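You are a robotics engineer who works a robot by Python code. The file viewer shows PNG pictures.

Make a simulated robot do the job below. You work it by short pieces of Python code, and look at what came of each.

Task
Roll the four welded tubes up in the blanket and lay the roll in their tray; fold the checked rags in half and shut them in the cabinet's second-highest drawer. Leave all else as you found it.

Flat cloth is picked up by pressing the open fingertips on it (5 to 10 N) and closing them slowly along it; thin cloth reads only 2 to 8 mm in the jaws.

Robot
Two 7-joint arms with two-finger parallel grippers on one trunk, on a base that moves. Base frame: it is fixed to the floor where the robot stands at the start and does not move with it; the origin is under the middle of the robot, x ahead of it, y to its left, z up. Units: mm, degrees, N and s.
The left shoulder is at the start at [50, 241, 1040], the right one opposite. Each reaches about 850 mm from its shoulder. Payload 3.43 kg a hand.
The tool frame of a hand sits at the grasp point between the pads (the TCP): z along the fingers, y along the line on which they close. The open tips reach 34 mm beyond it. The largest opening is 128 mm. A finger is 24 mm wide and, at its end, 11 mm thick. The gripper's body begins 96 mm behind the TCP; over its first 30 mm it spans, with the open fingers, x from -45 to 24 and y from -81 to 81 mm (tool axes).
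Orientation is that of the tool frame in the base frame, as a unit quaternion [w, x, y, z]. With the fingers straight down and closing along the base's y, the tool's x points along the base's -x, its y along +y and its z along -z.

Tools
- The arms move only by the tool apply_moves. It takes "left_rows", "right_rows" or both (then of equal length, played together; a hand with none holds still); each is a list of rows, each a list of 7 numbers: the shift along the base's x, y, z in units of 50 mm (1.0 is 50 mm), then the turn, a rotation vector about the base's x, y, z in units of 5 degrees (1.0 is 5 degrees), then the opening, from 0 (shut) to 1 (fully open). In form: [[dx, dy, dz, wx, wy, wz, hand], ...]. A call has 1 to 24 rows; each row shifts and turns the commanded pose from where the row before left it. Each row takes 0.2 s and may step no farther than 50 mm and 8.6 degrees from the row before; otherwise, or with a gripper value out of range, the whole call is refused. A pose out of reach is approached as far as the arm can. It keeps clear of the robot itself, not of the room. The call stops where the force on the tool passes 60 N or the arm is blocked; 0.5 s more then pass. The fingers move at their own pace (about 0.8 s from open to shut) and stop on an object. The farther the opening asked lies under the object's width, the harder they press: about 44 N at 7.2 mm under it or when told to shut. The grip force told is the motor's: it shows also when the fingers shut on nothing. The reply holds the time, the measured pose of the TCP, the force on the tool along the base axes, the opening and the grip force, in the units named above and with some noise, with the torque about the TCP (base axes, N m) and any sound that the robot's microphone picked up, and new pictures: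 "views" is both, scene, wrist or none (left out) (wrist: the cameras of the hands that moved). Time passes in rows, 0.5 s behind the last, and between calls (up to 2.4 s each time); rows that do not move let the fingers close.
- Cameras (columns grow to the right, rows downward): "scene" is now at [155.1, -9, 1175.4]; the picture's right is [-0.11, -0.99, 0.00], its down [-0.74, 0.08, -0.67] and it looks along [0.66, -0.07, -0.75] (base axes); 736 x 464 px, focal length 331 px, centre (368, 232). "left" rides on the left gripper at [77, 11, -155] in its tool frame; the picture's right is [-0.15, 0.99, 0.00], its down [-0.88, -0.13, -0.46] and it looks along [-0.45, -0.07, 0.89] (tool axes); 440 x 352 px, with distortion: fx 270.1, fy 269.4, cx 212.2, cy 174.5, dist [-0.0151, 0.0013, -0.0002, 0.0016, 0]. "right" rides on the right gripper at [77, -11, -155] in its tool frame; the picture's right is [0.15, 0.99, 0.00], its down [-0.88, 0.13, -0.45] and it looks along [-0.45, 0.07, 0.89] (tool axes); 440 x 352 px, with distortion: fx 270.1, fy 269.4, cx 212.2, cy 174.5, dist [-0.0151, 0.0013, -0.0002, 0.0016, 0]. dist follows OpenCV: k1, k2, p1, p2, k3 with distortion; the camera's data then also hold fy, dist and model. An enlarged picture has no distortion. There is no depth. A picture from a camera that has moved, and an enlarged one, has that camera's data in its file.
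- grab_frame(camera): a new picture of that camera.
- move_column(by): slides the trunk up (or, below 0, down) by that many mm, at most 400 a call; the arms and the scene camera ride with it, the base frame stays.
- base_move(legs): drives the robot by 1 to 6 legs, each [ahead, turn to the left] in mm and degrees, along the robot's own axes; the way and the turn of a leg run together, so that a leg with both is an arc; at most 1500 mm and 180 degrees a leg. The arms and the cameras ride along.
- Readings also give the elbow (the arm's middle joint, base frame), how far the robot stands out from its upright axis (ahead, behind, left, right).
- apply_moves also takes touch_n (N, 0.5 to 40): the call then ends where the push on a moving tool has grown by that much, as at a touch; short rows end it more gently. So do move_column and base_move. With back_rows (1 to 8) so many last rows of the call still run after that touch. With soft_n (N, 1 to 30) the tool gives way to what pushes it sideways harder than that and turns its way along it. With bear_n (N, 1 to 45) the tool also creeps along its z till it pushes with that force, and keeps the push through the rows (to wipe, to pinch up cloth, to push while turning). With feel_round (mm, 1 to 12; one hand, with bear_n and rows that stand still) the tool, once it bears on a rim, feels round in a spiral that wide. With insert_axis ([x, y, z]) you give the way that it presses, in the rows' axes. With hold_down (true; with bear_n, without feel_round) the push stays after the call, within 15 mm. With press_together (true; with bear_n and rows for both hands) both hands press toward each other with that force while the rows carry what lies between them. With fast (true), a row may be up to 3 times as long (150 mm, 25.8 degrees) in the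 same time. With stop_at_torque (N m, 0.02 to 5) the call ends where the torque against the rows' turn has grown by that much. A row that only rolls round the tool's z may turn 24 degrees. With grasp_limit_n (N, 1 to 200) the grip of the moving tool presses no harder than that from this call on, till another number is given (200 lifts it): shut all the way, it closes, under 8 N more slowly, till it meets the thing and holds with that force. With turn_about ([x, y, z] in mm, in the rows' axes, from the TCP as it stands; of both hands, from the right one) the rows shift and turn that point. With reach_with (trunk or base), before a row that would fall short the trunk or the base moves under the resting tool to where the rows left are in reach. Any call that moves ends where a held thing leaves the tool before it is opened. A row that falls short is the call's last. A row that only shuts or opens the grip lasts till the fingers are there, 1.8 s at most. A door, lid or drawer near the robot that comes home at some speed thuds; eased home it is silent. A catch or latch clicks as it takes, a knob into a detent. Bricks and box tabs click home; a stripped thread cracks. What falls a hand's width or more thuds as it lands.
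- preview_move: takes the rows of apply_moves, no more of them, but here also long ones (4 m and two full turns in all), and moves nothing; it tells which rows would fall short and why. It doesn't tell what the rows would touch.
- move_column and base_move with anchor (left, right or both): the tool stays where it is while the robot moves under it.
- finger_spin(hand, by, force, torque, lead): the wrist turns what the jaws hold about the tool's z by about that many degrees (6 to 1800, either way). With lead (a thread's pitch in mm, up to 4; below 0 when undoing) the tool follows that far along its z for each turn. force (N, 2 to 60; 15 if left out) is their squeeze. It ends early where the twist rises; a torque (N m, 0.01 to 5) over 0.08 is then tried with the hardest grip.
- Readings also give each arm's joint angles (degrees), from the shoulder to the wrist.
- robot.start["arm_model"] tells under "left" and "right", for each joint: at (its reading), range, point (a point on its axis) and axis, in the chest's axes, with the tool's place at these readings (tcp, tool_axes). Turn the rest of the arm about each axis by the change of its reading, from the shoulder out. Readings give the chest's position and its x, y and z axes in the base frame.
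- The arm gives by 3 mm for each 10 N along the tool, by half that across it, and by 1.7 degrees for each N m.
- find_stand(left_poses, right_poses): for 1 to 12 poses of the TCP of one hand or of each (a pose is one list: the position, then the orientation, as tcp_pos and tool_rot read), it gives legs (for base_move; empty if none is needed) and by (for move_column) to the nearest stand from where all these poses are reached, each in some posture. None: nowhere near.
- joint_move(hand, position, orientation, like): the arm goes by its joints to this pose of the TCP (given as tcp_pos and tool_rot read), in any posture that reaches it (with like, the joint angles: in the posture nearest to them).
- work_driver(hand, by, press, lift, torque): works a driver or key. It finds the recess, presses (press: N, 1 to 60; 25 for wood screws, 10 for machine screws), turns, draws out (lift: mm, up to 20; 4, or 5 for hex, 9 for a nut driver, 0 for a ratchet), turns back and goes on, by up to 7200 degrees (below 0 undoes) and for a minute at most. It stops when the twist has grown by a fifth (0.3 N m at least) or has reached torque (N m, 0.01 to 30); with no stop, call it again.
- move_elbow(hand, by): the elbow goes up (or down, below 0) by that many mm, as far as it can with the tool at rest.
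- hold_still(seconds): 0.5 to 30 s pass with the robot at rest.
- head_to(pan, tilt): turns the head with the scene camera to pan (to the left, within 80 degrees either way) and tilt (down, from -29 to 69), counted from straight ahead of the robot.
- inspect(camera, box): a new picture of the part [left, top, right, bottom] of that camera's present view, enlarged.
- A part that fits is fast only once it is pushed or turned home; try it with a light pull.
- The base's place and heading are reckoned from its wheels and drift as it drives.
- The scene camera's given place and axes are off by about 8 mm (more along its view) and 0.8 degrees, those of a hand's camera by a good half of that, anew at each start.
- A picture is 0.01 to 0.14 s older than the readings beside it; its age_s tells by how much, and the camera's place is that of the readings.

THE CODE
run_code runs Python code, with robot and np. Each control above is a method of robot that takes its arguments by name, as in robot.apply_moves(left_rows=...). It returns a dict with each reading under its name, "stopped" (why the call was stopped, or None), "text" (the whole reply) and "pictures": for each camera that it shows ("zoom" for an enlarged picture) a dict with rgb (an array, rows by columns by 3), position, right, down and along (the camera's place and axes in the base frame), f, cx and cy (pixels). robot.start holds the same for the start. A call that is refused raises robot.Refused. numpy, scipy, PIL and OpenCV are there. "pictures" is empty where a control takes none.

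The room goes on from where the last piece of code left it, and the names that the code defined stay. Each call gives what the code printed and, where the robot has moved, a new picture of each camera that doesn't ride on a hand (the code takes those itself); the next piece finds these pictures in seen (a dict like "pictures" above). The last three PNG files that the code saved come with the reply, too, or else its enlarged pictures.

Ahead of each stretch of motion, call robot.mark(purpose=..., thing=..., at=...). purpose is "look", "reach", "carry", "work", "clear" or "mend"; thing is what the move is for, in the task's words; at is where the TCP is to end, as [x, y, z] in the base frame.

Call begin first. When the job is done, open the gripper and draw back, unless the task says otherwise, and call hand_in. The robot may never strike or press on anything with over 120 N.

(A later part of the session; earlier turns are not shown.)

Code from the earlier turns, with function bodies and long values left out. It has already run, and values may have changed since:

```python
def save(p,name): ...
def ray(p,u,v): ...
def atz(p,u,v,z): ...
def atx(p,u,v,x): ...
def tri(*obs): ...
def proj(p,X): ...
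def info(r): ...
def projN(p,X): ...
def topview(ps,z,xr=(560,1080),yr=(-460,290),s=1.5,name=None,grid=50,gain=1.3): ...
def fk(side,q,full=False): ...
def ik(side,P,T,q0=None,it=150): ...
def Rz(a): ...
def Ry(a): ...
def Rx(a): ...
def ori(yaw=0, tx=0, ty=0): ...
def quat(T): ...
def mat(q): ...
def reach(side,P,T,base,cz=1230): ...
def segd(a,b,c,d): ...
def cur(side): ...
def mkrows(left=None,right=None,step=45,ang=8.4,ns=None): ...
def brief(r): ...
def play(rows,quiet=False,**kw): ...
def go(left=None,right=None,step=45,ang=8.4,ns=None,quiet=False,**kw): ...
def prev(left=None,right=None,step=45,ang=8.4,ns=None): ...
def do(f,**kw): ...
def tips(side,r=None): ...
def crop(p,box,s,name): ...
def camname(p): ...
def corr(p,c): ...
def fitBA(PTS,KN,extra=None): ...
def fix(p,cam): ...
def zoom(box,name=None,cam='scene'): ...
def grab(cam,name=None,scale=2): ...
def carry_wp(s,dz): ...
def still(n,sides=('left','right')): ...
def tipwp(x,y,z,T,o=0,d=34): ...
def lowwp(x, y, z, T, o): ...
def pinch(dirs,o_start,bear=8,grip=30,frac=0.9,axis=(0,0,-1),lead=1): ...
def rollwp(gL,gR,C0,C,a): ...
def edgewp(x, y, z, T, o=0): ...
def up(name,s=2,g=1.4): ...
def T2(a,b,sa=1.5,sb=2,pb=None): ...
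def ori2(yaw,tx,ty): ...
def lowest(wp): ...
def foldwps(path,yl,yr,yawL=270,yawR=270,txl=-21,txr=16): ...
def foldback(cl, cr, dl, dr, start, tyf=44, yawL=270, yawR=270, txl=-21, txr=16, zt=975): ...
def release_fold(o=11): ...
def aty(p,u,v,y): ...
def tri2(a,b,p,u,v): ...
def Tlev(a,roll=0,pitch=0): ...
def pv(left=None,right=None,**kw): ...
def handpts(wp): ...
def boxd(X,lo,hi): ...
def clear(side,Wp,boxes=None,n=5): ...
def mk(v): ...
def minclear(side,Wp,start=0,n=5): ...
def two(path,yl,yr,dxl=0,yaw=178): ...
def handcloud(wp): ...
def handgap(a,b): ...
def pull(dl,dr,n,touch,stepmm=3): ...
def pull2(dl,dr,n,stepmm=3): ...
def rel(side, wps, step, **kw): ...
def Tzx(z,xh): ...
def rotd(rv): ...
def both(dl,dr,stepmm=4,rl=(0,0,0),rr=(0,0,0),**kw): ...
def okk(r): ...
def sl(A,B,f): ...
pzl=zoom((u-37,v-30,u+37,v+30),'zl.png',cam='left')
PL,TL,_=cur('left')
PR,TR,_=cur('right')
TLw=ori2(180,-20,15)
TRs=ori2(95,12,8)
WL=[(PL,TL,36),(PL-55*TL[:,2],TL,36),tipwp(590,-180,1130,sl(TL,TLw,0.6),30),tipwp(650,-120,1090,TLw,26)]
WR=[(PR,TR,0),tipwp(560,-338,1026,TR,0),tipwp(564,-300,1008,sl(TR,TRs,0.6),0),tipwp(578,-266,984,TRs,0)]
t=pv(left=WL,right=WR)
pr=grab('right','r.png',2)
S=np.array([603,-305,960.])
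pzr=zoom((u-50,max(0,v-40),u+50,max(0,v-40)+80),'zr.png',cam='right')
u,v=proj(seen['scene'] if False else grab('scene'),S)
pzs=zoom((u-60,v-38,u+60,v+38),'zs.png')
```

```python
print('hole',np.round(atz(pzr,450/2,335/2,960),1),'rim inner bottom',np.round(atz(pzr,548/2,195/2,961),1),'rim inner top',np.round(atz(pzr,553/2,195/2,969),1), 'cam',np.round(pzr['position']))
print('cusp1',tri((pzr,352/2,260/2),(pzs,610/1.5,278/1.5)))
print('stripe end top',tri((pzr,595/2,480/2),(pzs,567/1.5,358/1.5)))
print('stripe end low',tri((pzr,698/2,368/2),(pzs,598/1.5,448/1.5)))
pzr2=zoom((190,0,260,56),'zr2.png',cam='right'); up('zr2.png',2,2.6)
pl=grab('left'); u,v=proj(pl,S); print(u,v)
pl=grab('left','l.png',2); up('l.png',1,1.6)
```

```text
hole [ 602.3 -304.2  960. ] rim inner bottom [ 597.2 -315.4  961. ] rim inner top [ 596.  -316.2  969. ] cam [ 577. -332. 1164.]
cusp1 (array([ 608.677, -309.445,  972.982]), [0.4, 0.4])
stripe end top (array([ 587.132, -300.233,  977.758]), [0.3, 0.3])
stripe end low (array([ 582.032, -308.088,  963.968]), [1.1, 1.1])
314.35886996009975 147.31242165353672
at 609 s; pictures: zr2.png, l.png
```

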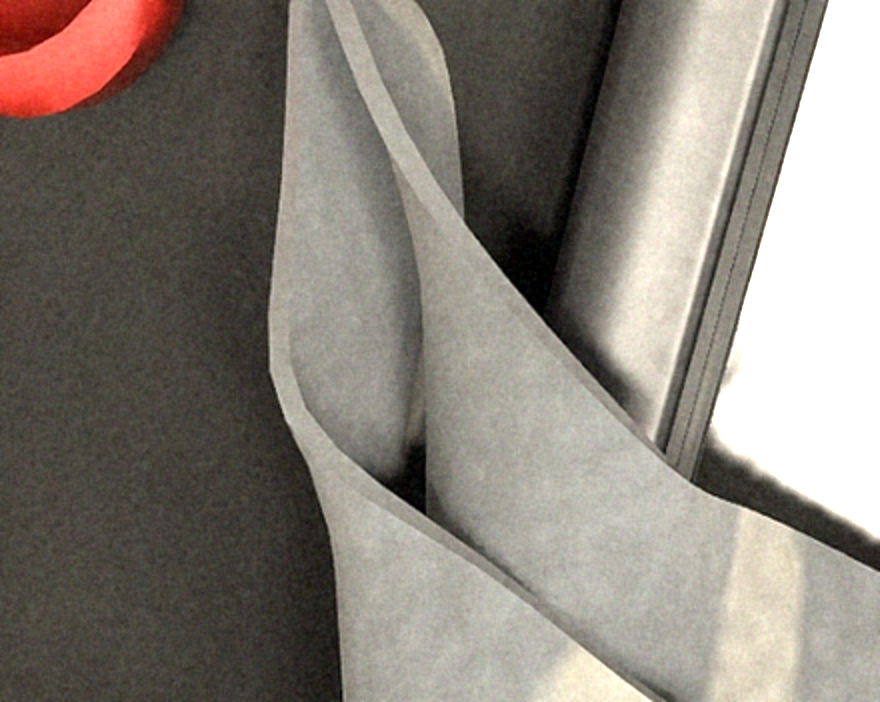

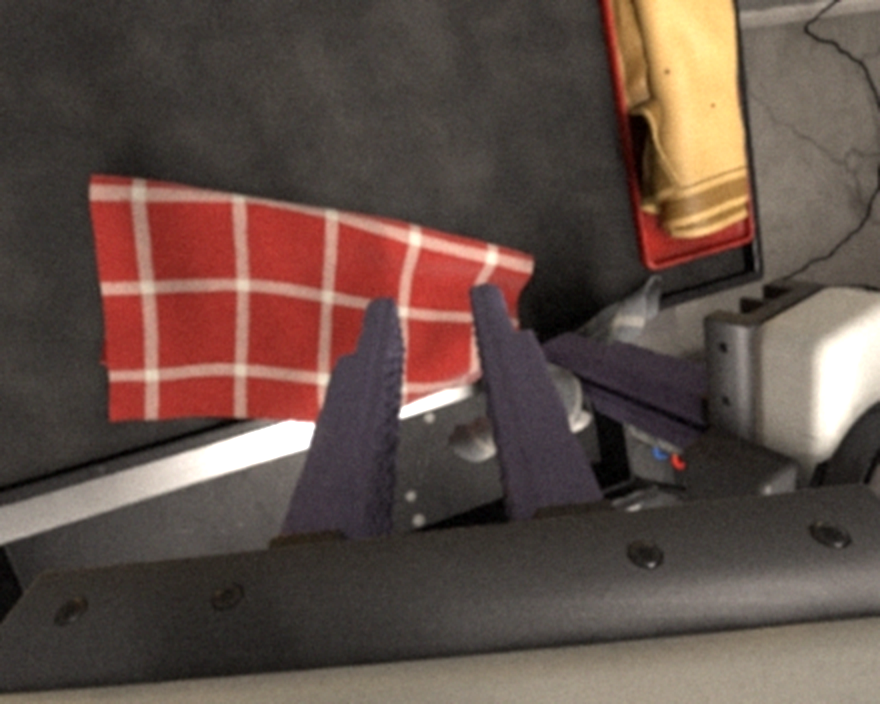

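```python
robot.mark(purpose="mend",thing="checked rags",at=[540.0,-349.0,1020.0])
r=rel('right',[((-16.5,-37,13),(0,0,0)),((-20,-46,2),(11,0,0)),((5,-47,-10),(12,0,0))],20)
pr=grab('right'); S=np.array([604,-297,963.])
u,v=proj(pr,S); print(u,v); pzr=zoom((u-50,max(0,v-40),u+50,max(0,v-40)+80),'zr.png',cam='right'); up('zr.png',2,2.4)
pl=grab('left'); u,v=proj(pl,S); pzl=zoom((u-37,v-30,u+37,v+30),'zl.png',cam='left'); up('zl.png',2,2.0)
u,v=proj(grab('scene'),S); pzs=zoom((u-60,v-38,u+60,v+38),'zs.png'); up('zs.png',1.5,2.0)
```

```text
None | right [ 548.  -321.8  996.3] F [8.0, 3.4, 0.9] 8.7 open 3.2 44.1
166.63852978256176 116.80540760701811
at 613 s; pictures: scene, zr.png, zl.png, zs.png
```

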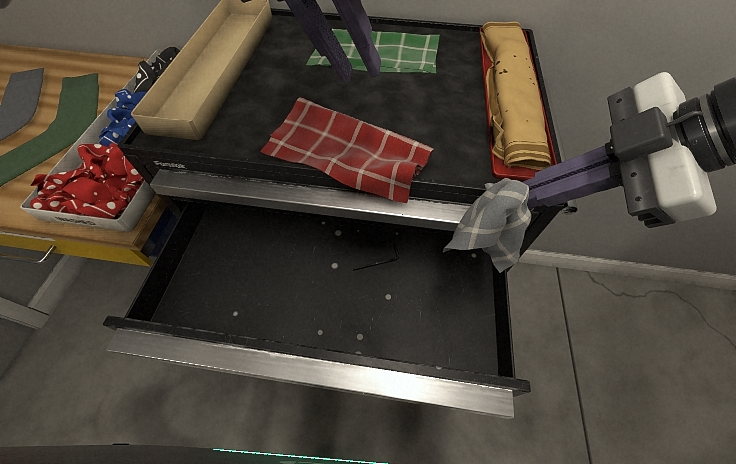

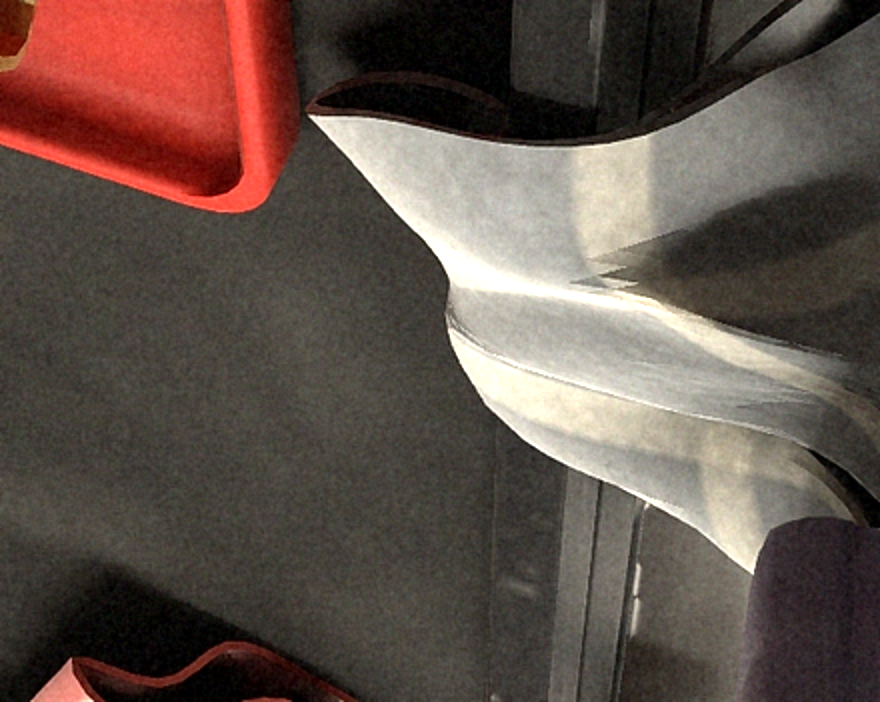

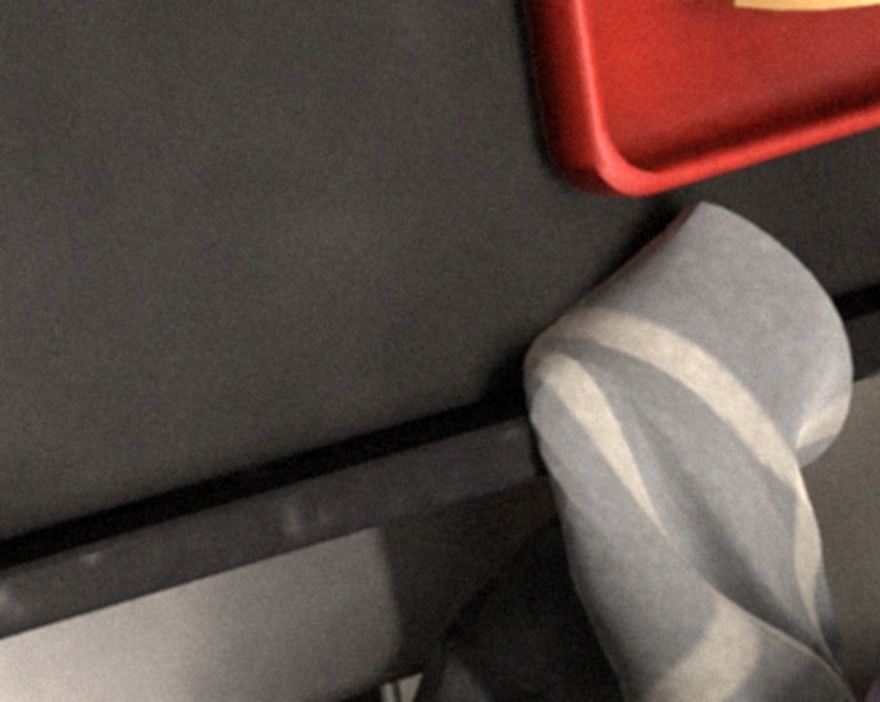

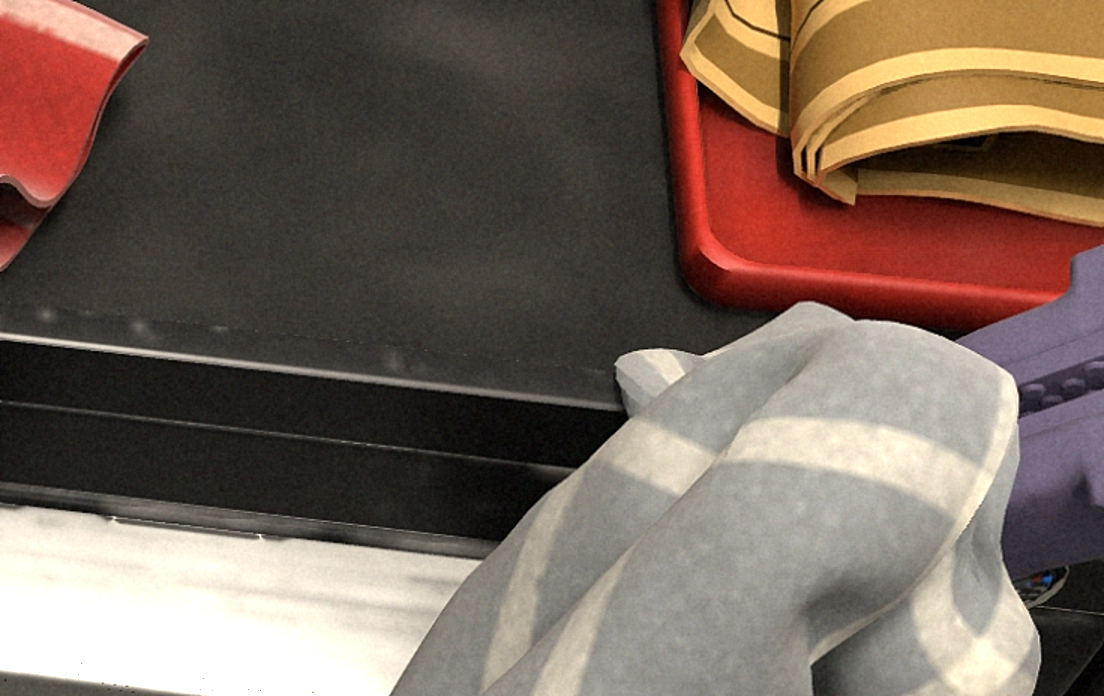

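```python
print('flap tip',tri((pzr,308/2,110/2),(pzl,702/2,203/2)),tri((pzr,308/2,110/2),(pzs,805/1.5,302/1.5)))
print('foot',tri((pzr,450/2,330/2),(pzl,530/2,365/2)))
for u,v in ((528,375),(545,335),(580,305),(535,420)): print((u,v),np.round(atz(pzl,u/2,v/2,961),1),np.round(atz(pzl,u/2,v/2,966),1))
print('rim foot',np.round(atz(pzl,480/2,402/2,961),1),'rim top inner',np.round(atz(pzl,480/2,428/2,969),1),'tray corner',np.round(atz(pzl,575/2,185/2,962),1),np.round(atz(pzl,545/2,130/2,962),1))
print(np.round(pzl['position']))
```

```text
flap tip (array([ 614.202, -333.152,  968.264]), [0.6, 0.6]) (array([ 614.181, -334.17 ,  968.721]), [0.4, 0.4])
foot (array([ 601.32 , -306.442,  966.649]), [1.0, 1.0])
(528, 375) [ 597.8 -309.9  961. ] [ 599.1 -306.1  966. ]
(545, 335) [ 602.  -313.3  961. ] [ 603.3 -309.5  966. ]
(580, 305) [ 604.3 -319.   961. ] [ 605.5 -315.1  966. ]
(535, 420) [ 592.  -309.9  961. ] [ 593.4 -306.1  966. ]
rim foot [ 596.4 -302.5  961. ] rim top inner [ 595.4 -296.   969. ] tray corner [ 619.2 -320.2  962. ] [ 626.9 -317.2  962. ]
[ 683.  -60. 1290.]
at 613 s; pictures: none, as the robot has not moved
```

```python
PR,TR,_=cur('right')
TRs=ori2(160,14,10)
WR=[tipwp(547,-288,1000,sl(TR,TRs,0.6),0),tipwp(562,-257,986,TRs,0)]
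print([handgap(cur('left'),b) for b in WR+[tipwp(562,-212,980,TRs,0)]]); t=pv(right=WR+[tipwp(552,-195,980,TRs,0)]); print(t)
robot.mark(purpose="mend",thing="checked rags",at=[557.0,-224.0,1014.0])
if 'every row' in t:
    r=go(right=WR,step=20,quiet=True)
    print(r['right_force'])
    F=float(np.linalg.norm(r['right_force']))
    r=rel('right',[((-8,58,-5),(0,0,0))],3,touch_n=float(np.clip(55-F,5,40)))
pl=grab('left'); S=np.array([604,-287,963.]); u,v=proj(pl,S); pzl=zoom((u-50,v-40,u+50,v+40),'zl.png',cam='left'); up('zl.png',2,2.0)
pr=grab('right','r.png',2); up('r.png',1,1.6)
```

```text
[126, 87, 51]
every row is in reach
[1.7, -5.2, -0.1]
stopped in row 17 (right hand): the force on the tool changed by as much as was asked; the commanded pose now lies on the row's line, as far along as the tool got | right [ 567.3 -245.8  982.4] F [5.9, -11.4, -1.7] 12.9 open 3.1 44.0
at 621 s; pictures: scene, zl.png, r.png
```

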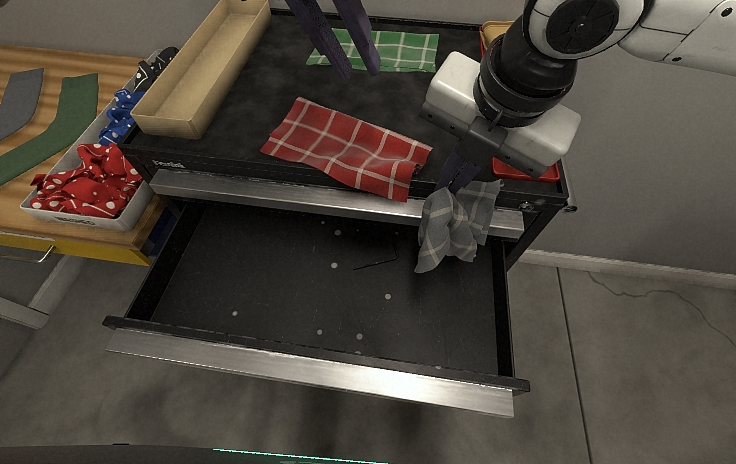

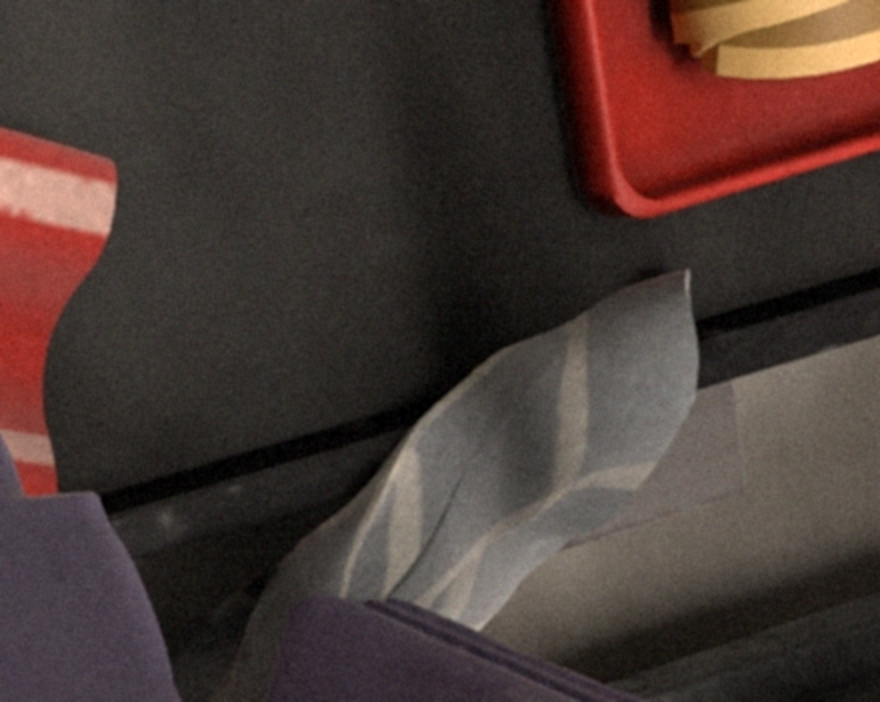

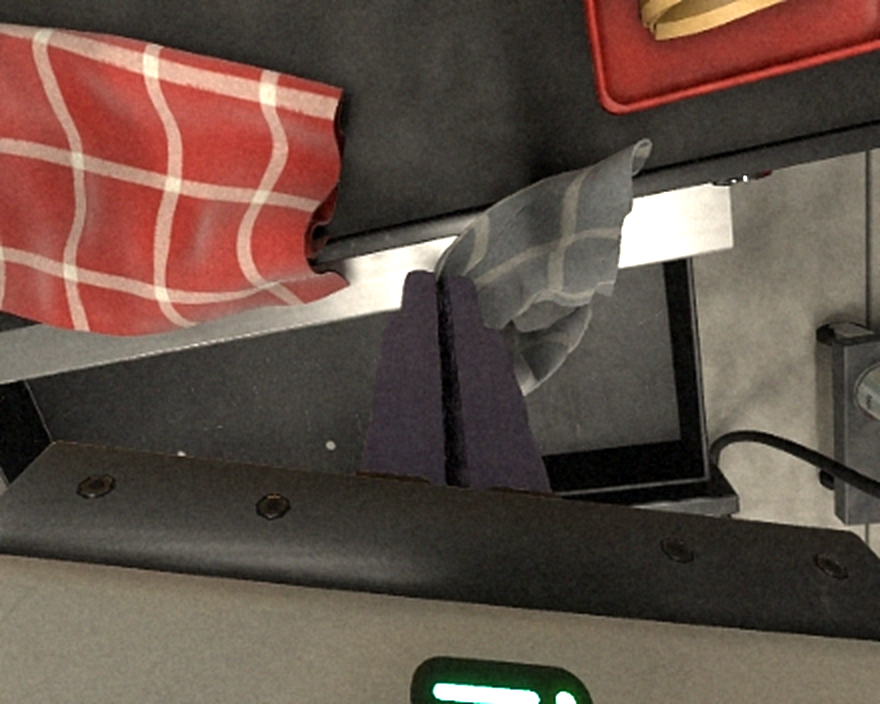

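```python
r=rel('right',[((6,52,-2),(0,0,0))],4,touch_n=40)
pl=grab('left'); S=np.array([604,-287,963.]); u,v=proj(pl,S); pzl=zoom((u-50,v-40,u+50,v+40),'zl.png',cam='left'); up('zl.png',2,2.0)
pr=grab('right','r.png',2); up('r.png',1,1.6)
```

```text
None | right [ 577.7 -212.7  979.3] F [9.1, -40.7, -3.1] 41.8 open 4.1 44.0
at 624 s; pictures: scene, zl.png, r.png
```

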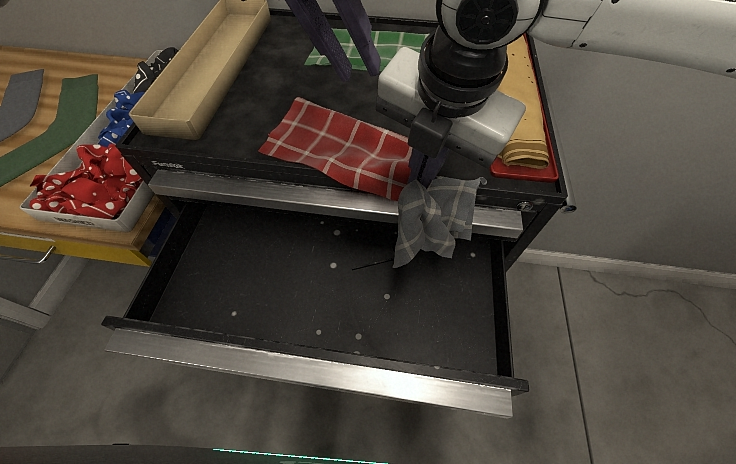

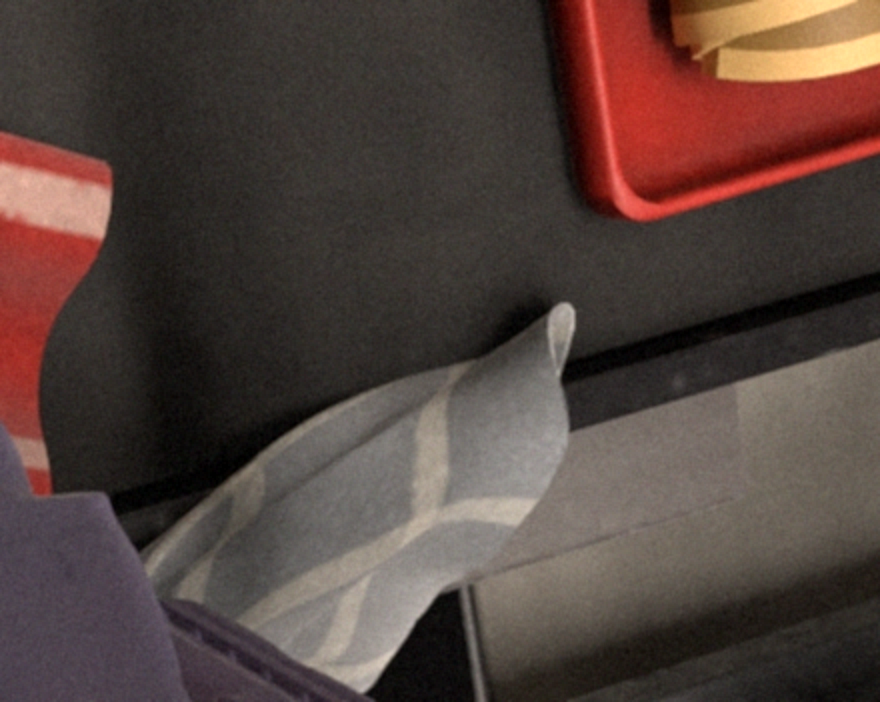

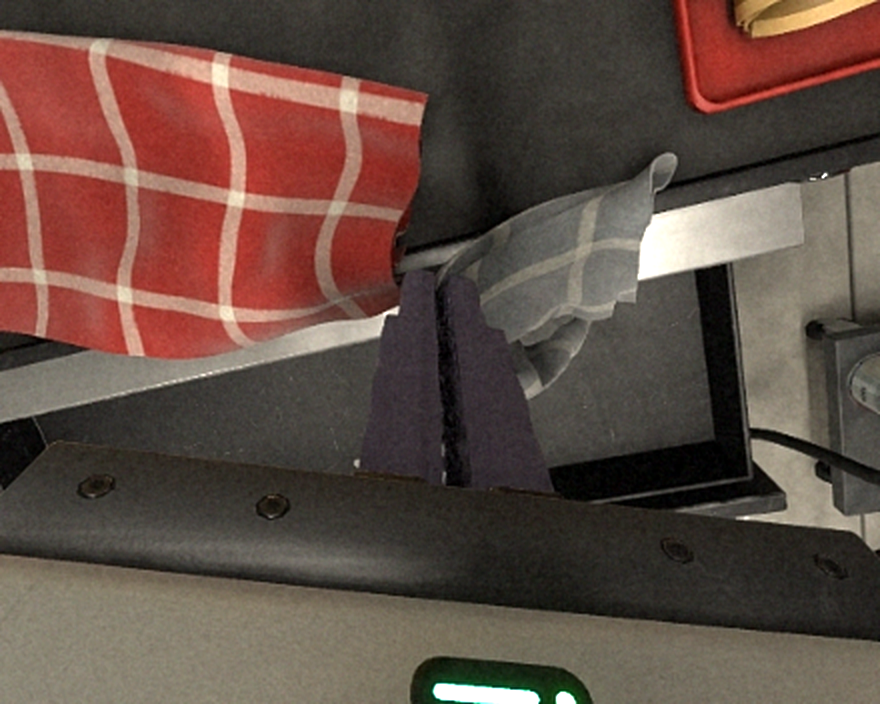

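```python
robot.mark(purpose="mend",thing="checked rags",at=[546.0,-335.0,1019.0])
r=rel('right',[((-6,-48,12),(0,0,0)),((-18,-45,5),(8,0,8)),((4,-44,-10),(10,0,8))],20)
pr=grab('right'); S=np.array([604,-287,963.])
u,v=proj(pr,S); print(u,v); pzr=zoom((u-50,max(0,v-40),u+50,max(0,v-40)+80),'zr.png',cam='right'); up('zr.png',2,2.4)
pl=grab('left'); u,v=proj(pl,S); pzl=zoom((u-37,v-30,u+37,v+30),'zl.png',cam='left'); up('zl.png',2,2.0)
u,v=proj(grab('scene'),S); pzs=zoom((u-60,v-38,u+60,v+38),'zs.png'); up('zs.png',1.5,2.0)
```

```text
None | right [ 547.6 -312.1  988.7] F [-1.0, 3.0, 2.4] 4.0 open 2.9 43.6
208.7756337211193 72.46224796066707
at 628 s; pictures: scene, zr.png, zl.png, zs.png
```

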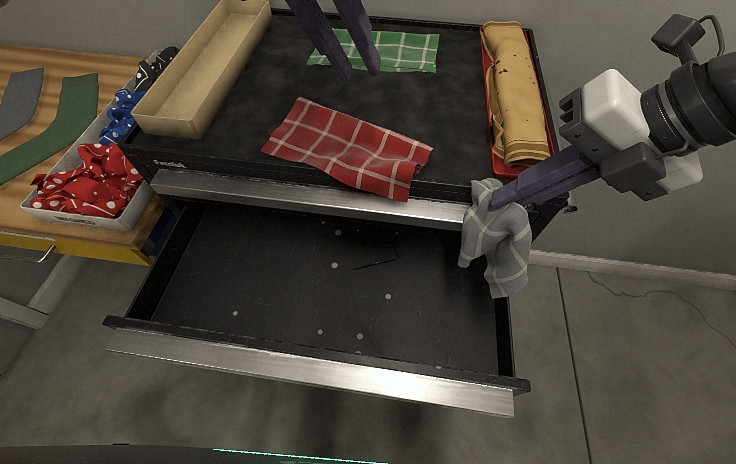

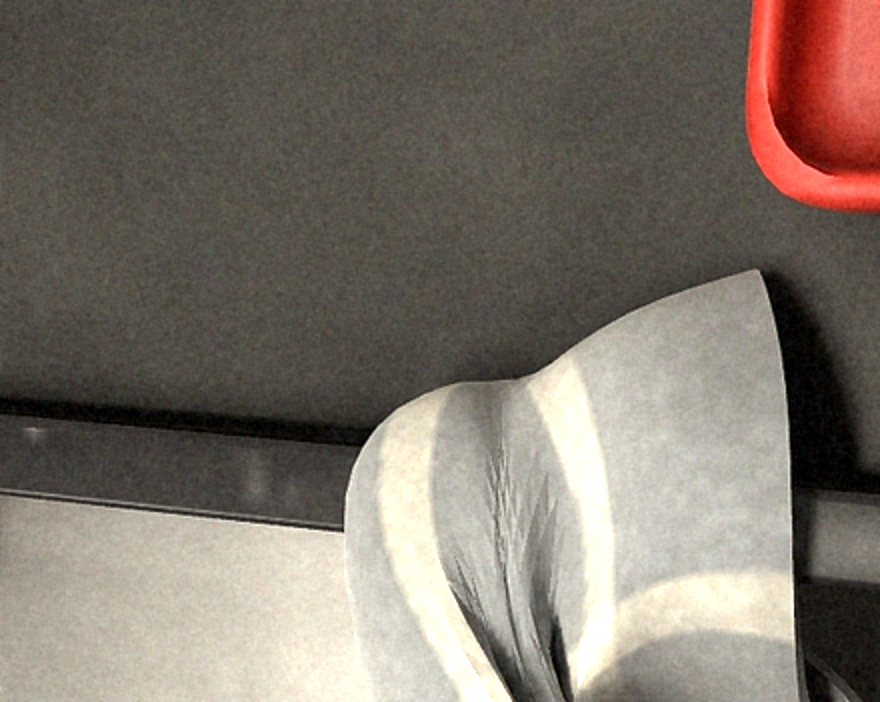

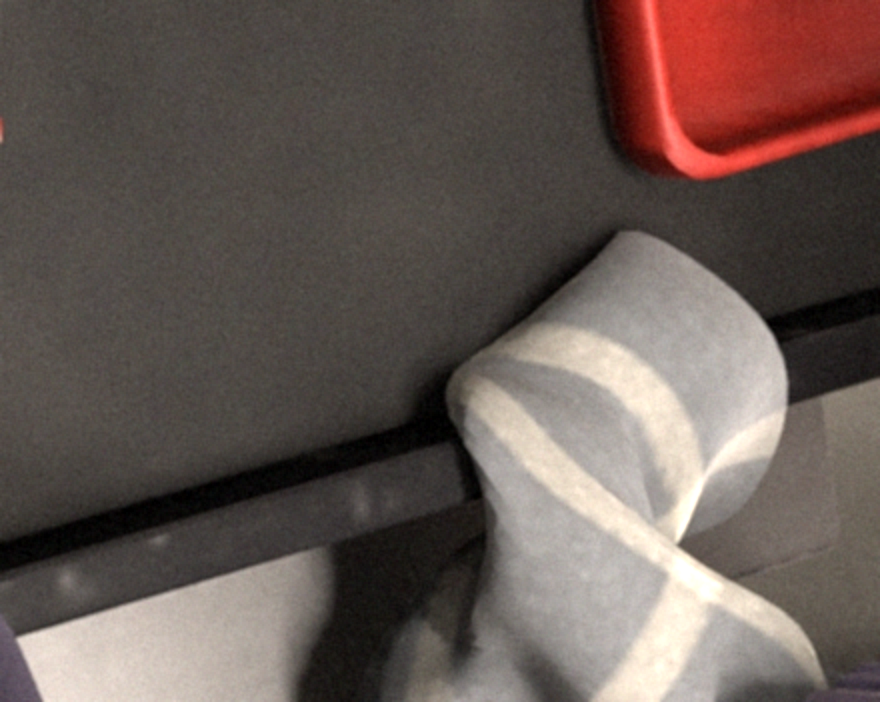

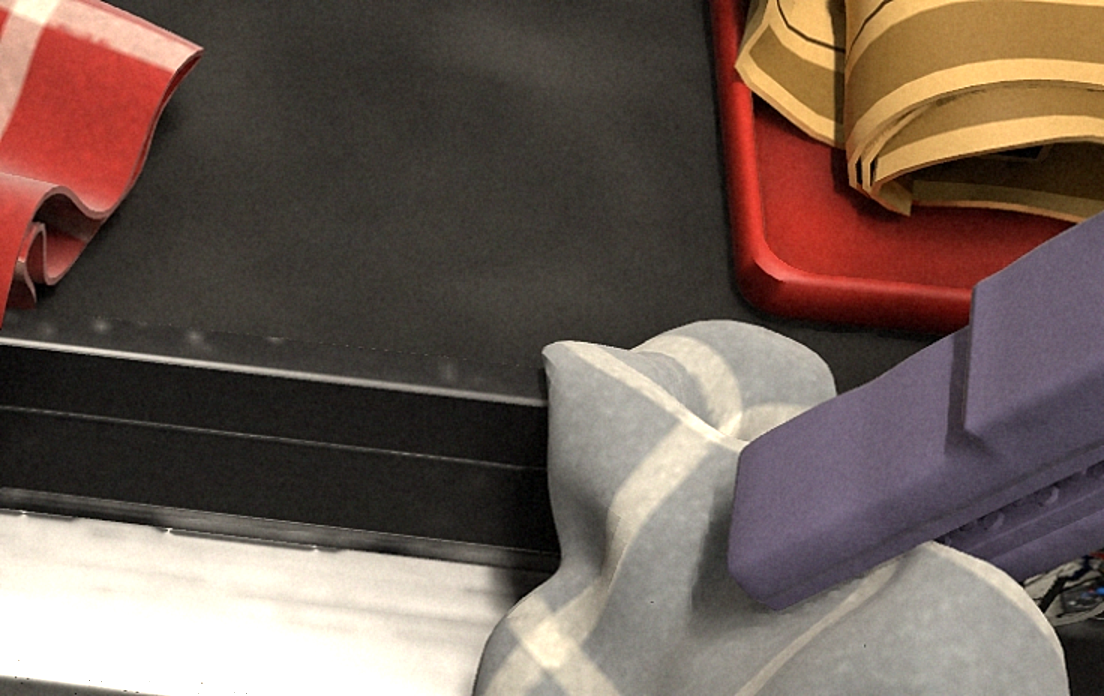

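```python
print('flap tip',tri((pzr,758/2,270/2),(pzl,620/2,232/2)))
print('stripe N entry',tri((pzr,552/2,364/2),(pzl,535/2,326/2)))
print('stripe S entry',tri((pzr,428/2,393/2),(pzl,462/2,374/2)))
print('crossing N',tri((pzr,597/2,640/2),(pzl,700/2,490/2),(pzs,733/1.5,425/1.5)))
print('left fold top',tri((pzs,548/1.5,347/1.5),(pzl,452/2,385/2)))
print('rim foot',np.round(atz(pzl,400/2,427/2,961),1),np.round(atz(pzr,300/2,420/2,961),1),'tray',np.round(atz(pzr,770/2,180/2,968),1),np.round(atz(pzr,748/2,100/2,968),1))
print(np.round(pzr['position']))
```

```text
flap tip (array([ 612.42 , -316.607,  960.427]), [0.2, 0.2])
stripe N entry (array([ 604.55 , -299.039,  964.805]), [0.5, 0.5])
stripe S entry (array([ 601.708, -286.908,  966.138]), [0.8, 0.8])
crossing N (array([ 581.655, -310.002,  975.591]), [0.6, 0.4, 0.4])
left fold top (array([ 601.748, -284.997,  966.815]), [0.1, 0.1])
rim foot [ 597.3 -280.8  961. ] [ 597.7 -269.3  961. ] tray [ 619.4 -320.1  968. ] [ 625.5 -317.6  968. ]
[ 603. -402. 1171.]
at 628 s; pictures: none, as the robot has not moved
```

```python
PR,TR,_=cur('right')
TRs=ori2(178,8,12)
WR=[tipwp(570,-298,1014,sl(TR,TRs,0.35),0),tipwp(610,-285,1021,sl(TR,TRs,0.7),0),tipwp(648,-276,1002,TRs,0),tipwp(663,-271,980,TRs,0)]
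print([handgap(cur('left'),b) for b in WR+[tipwp(705,-258,977,TRs,0)]]); t=pv(right=WR+[tipwp(725,-252,977,TRs,0)]); print(t); clear('right',WR+[tipwp(705,-258,977,TRs,0)])
robot.mark(purpose="mend",thing="checked rags",at=[693.0,-265.0,1010.0])
if 'every row' in t:
    r=go(right=WR,step=20,quiet=True)
    print(r['right_force'])
    r=rel('right',[((19,6,-3),(0,0,0))],5)
pl=grab('left','l.png',2); up('l.png',1,1.6)
```

```text
[135, 100, 72, 59, 42]
every row is in reach
[ 570. -298. 1014.] {'cab': (32, 110), 'h1': (59, 159), 'tray': (37, 94)}
[ 610. -285. 1021.] {'cab': (44, 142), 'tray': (14, 101)}
[ 648. -276. 1002.] {'cab': (29, 139), 'tray': (15, 96)}
[ 663. -271.  980.] {'cab': (7, 116), 'tray': (15, 70)}
[ 705. -258.  977.] {'cab': (4, 113), 'tray': (20, 62)}
[-8.5, -2.8, 0.3]
None | right [ 672.8 -267.6  975.7] F [-16.9, -5.3, -2.3] 17.9 open 2.9 44.0
at 632 s; pictures: scene, l.png
```

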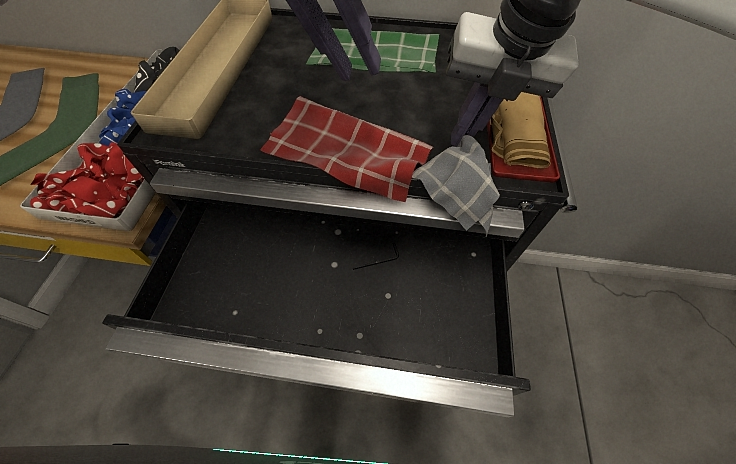

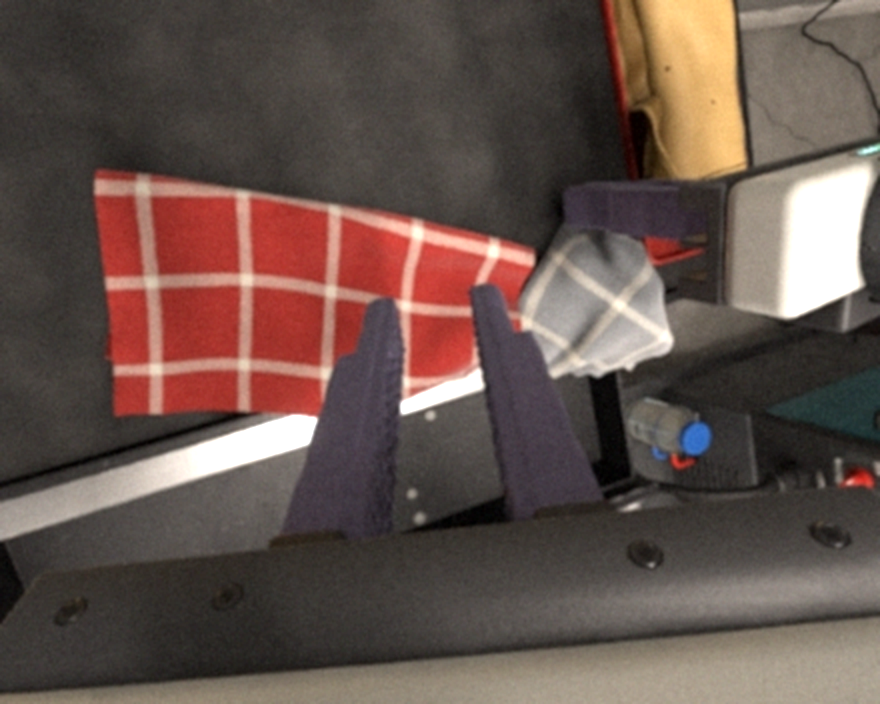

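```python
r=rel('right',[((54,15,0),(0,0,0))],4,touch_n=36)
```

```text
None | right [ 716.5 -258.4  974.1] F [-36.6, -15.3, -1.2] 39.7 open 3.1 43.9
at 635 s; pictures: scene
```

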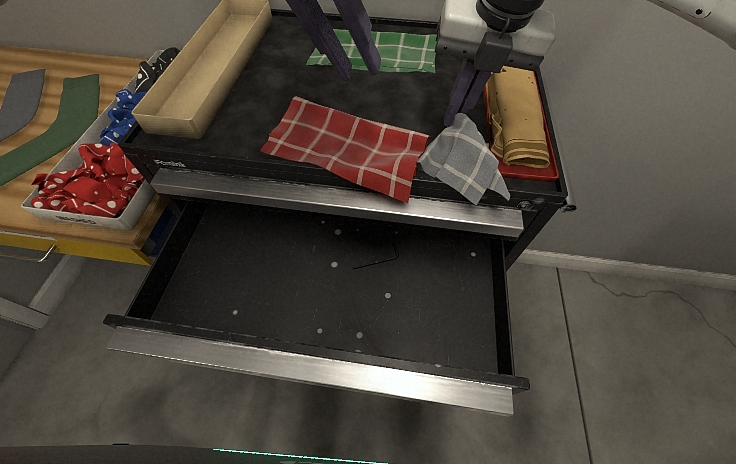

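```python
robot.mark(purpose="mend",thing="checked rags",at=[545.0,-298.0,1016.0])
r=rel('right',[((-46,-18,25),(0,0,0)),((-40,-15,21),(5,0,0)),((-45,-7,-8),(6,0,0)),((-27,-3,-27),(6,0,0))],20)
F=float(np.linalg.norm(r['right_force']))
r=rel('right',[((-50,0,-3),(0,0,0))],3.5,touch_n=float(np.clip(50-F,5,40)))
pl=grab('left'); S=np.array([620,-283,963.]); u,v=proj(pl,S); pzl=zoom((u-50,v-40,u+50,v+40),'zl.png',cam='left'); up('zl.png',2,2.0)
pr=grab('right');u,v=proj(pr,S); print(u,v); pzr=zoom((u-60,max(0,v-48),u+60,max(0,v-48)+96),'zr.png',cam='right'); up('zr.png',2,2.4)
```

```text
None | right [ 581.4 -284.6  992.6] F [3.5, -1.0, 1.3] 3.9 open 3.1 43.9
None | right [ 541.2 -286.   988. ] F [22.7, -0.9, -3.5] 23.0 open 2.9 43.6
239.65392291581077 49.49927505605697
at 643 s; pictures: scene, zl.png, zr.png
```

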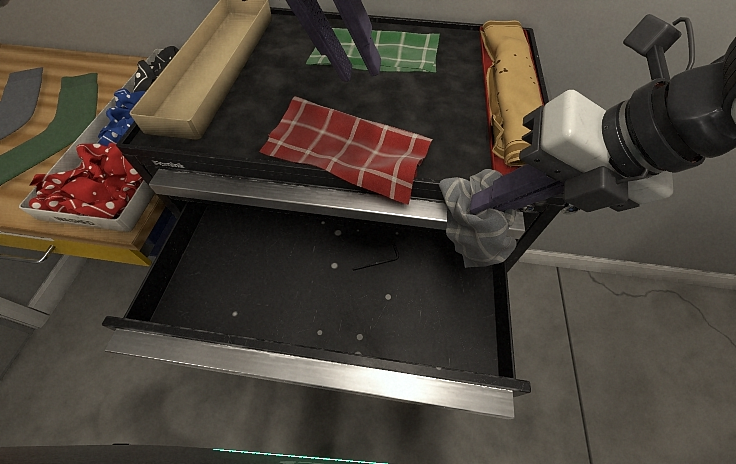

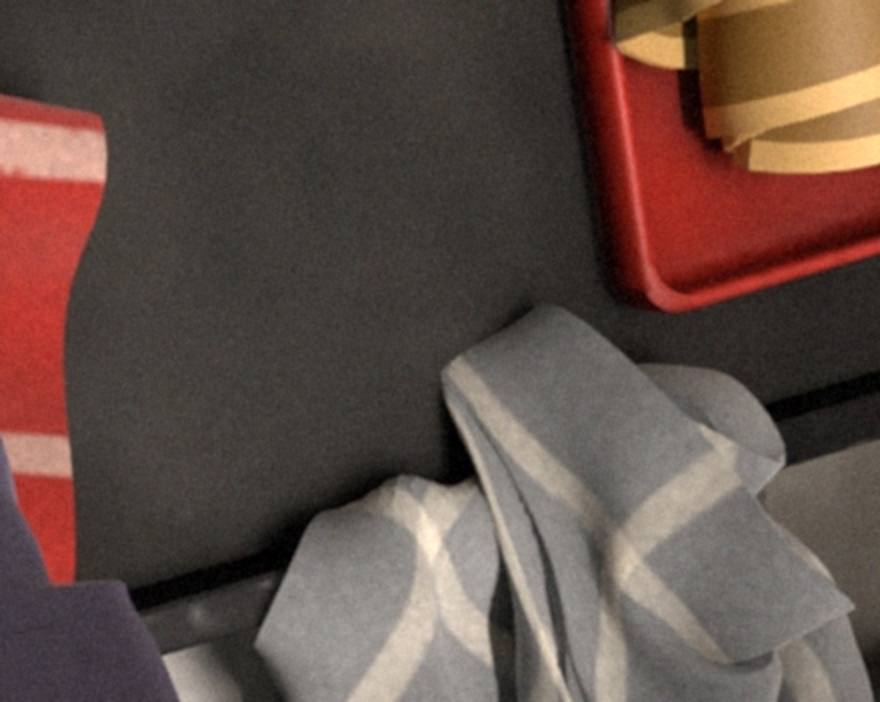

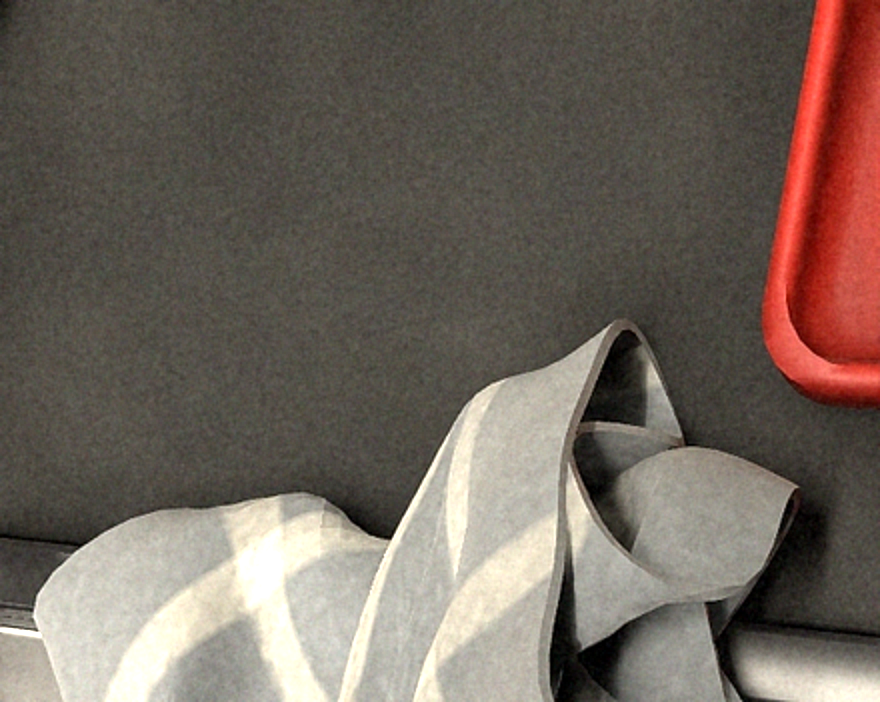

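```python
print('flap tip',tri((pzr,622/2,321/2),(pzl,545/2,305/2)))
print('stripe entry',tri((pzr,487/2,384/2),(pzl,455/2,362/2)))
for z in (960,965): print(z,np.round(atz(pzr,487/2,384/2,z),1),np.round(atz(pzl,447/2,372/2,z),1))
pr=grab('right','r.png',2); up('r.png',1,1.5)
ps=grab('scene','s.png',2)
```

```text
flap tip (array([ 623.89 , -302.442,  964.773]), [0.2, 0.2])
stripe entry (array([ 618.22 , -287.338,  960.285]), [0.0, 0.0])
960 [ 618.2 -287.2  960. ] [ 617.  -285.8  960. ]
965 [ 617.2 -288.9  965. ] [ 618.  -282.4  965. ]
at 643 s; pictures: r.png, s.png
```

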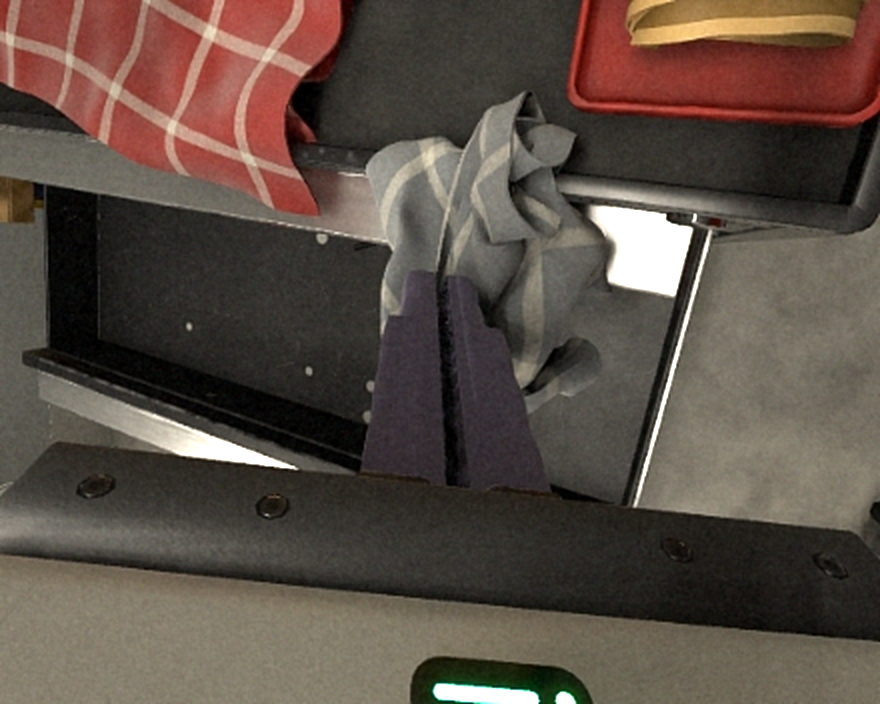

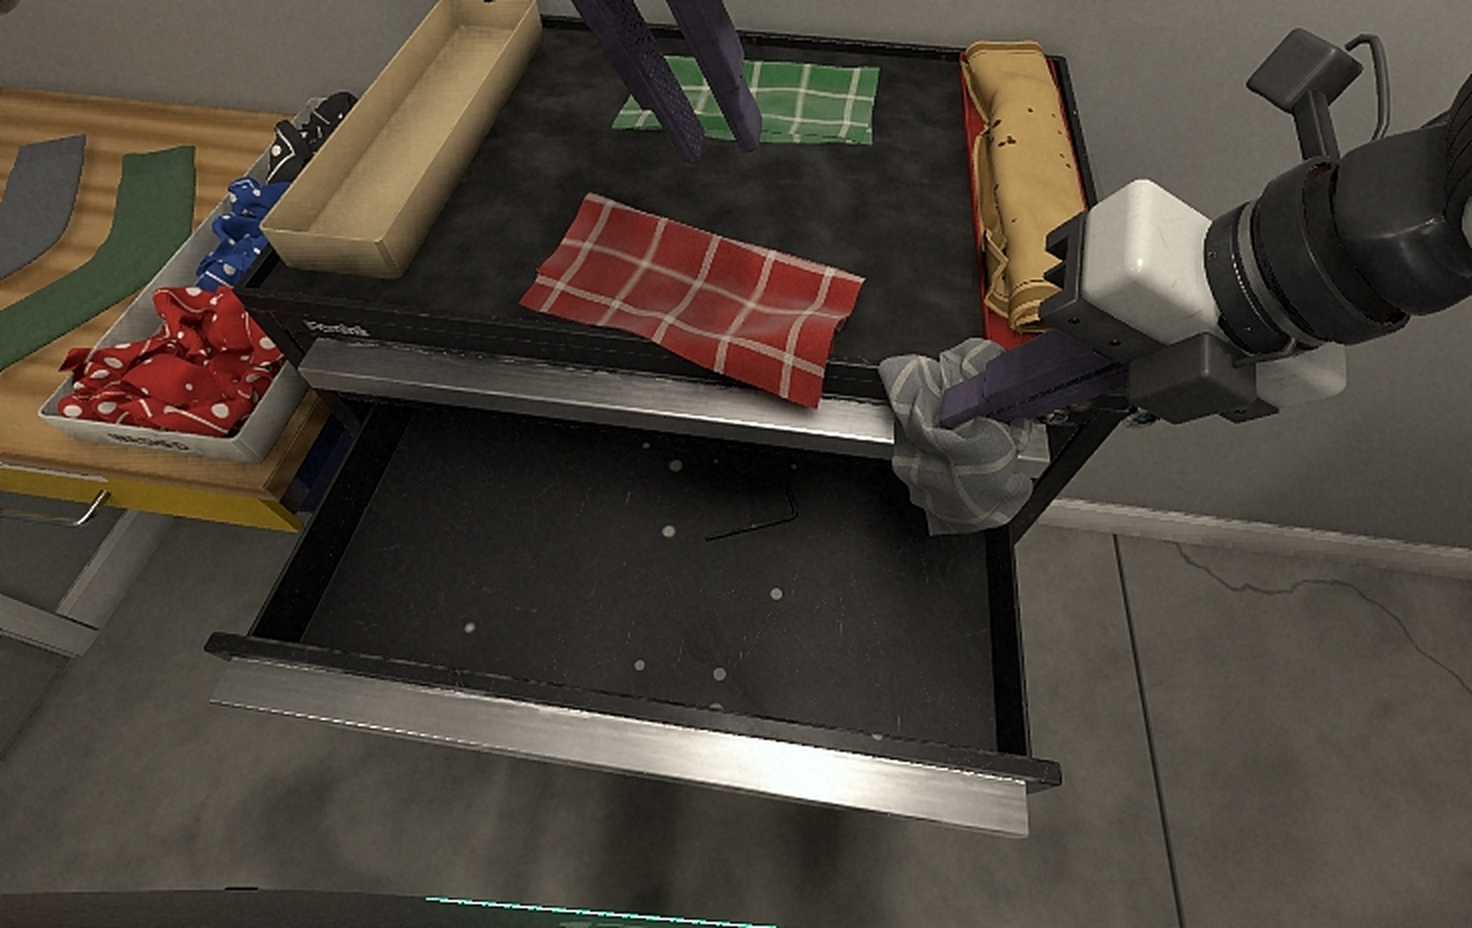

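```python
robot.mark(purpose="mend",thing="checked rags",at=[765.0,-272.0,1010.0])
r=rel('right',[((39,8,22),(-5,0,0)),((45,10,17),(-6,0,0)),((45,8,-14),(-6,0,0)),((27,4,-31),(0,-3,0))],22)
F=float(np.linalg.norm(r['right_force']))
r=rel('right',[((100,0,-3),(0,0,0))],4.5,touch_n=float(np.clip(52-F,5,40)))
pl=grab('left','l.png',2); up('l.png',1,1.6)
```

```text
None | right [ 683.  -263.9  979.3] F [-5.9, -1.1, -1.1] 6.1 open 2.9 43.6
None | right [ 773.2 -263.8  970.8] F [-25.8, -5.5, -6.9] 27.3 open 1.5 44.0
at 650 s; pictures: scene, l.png
```

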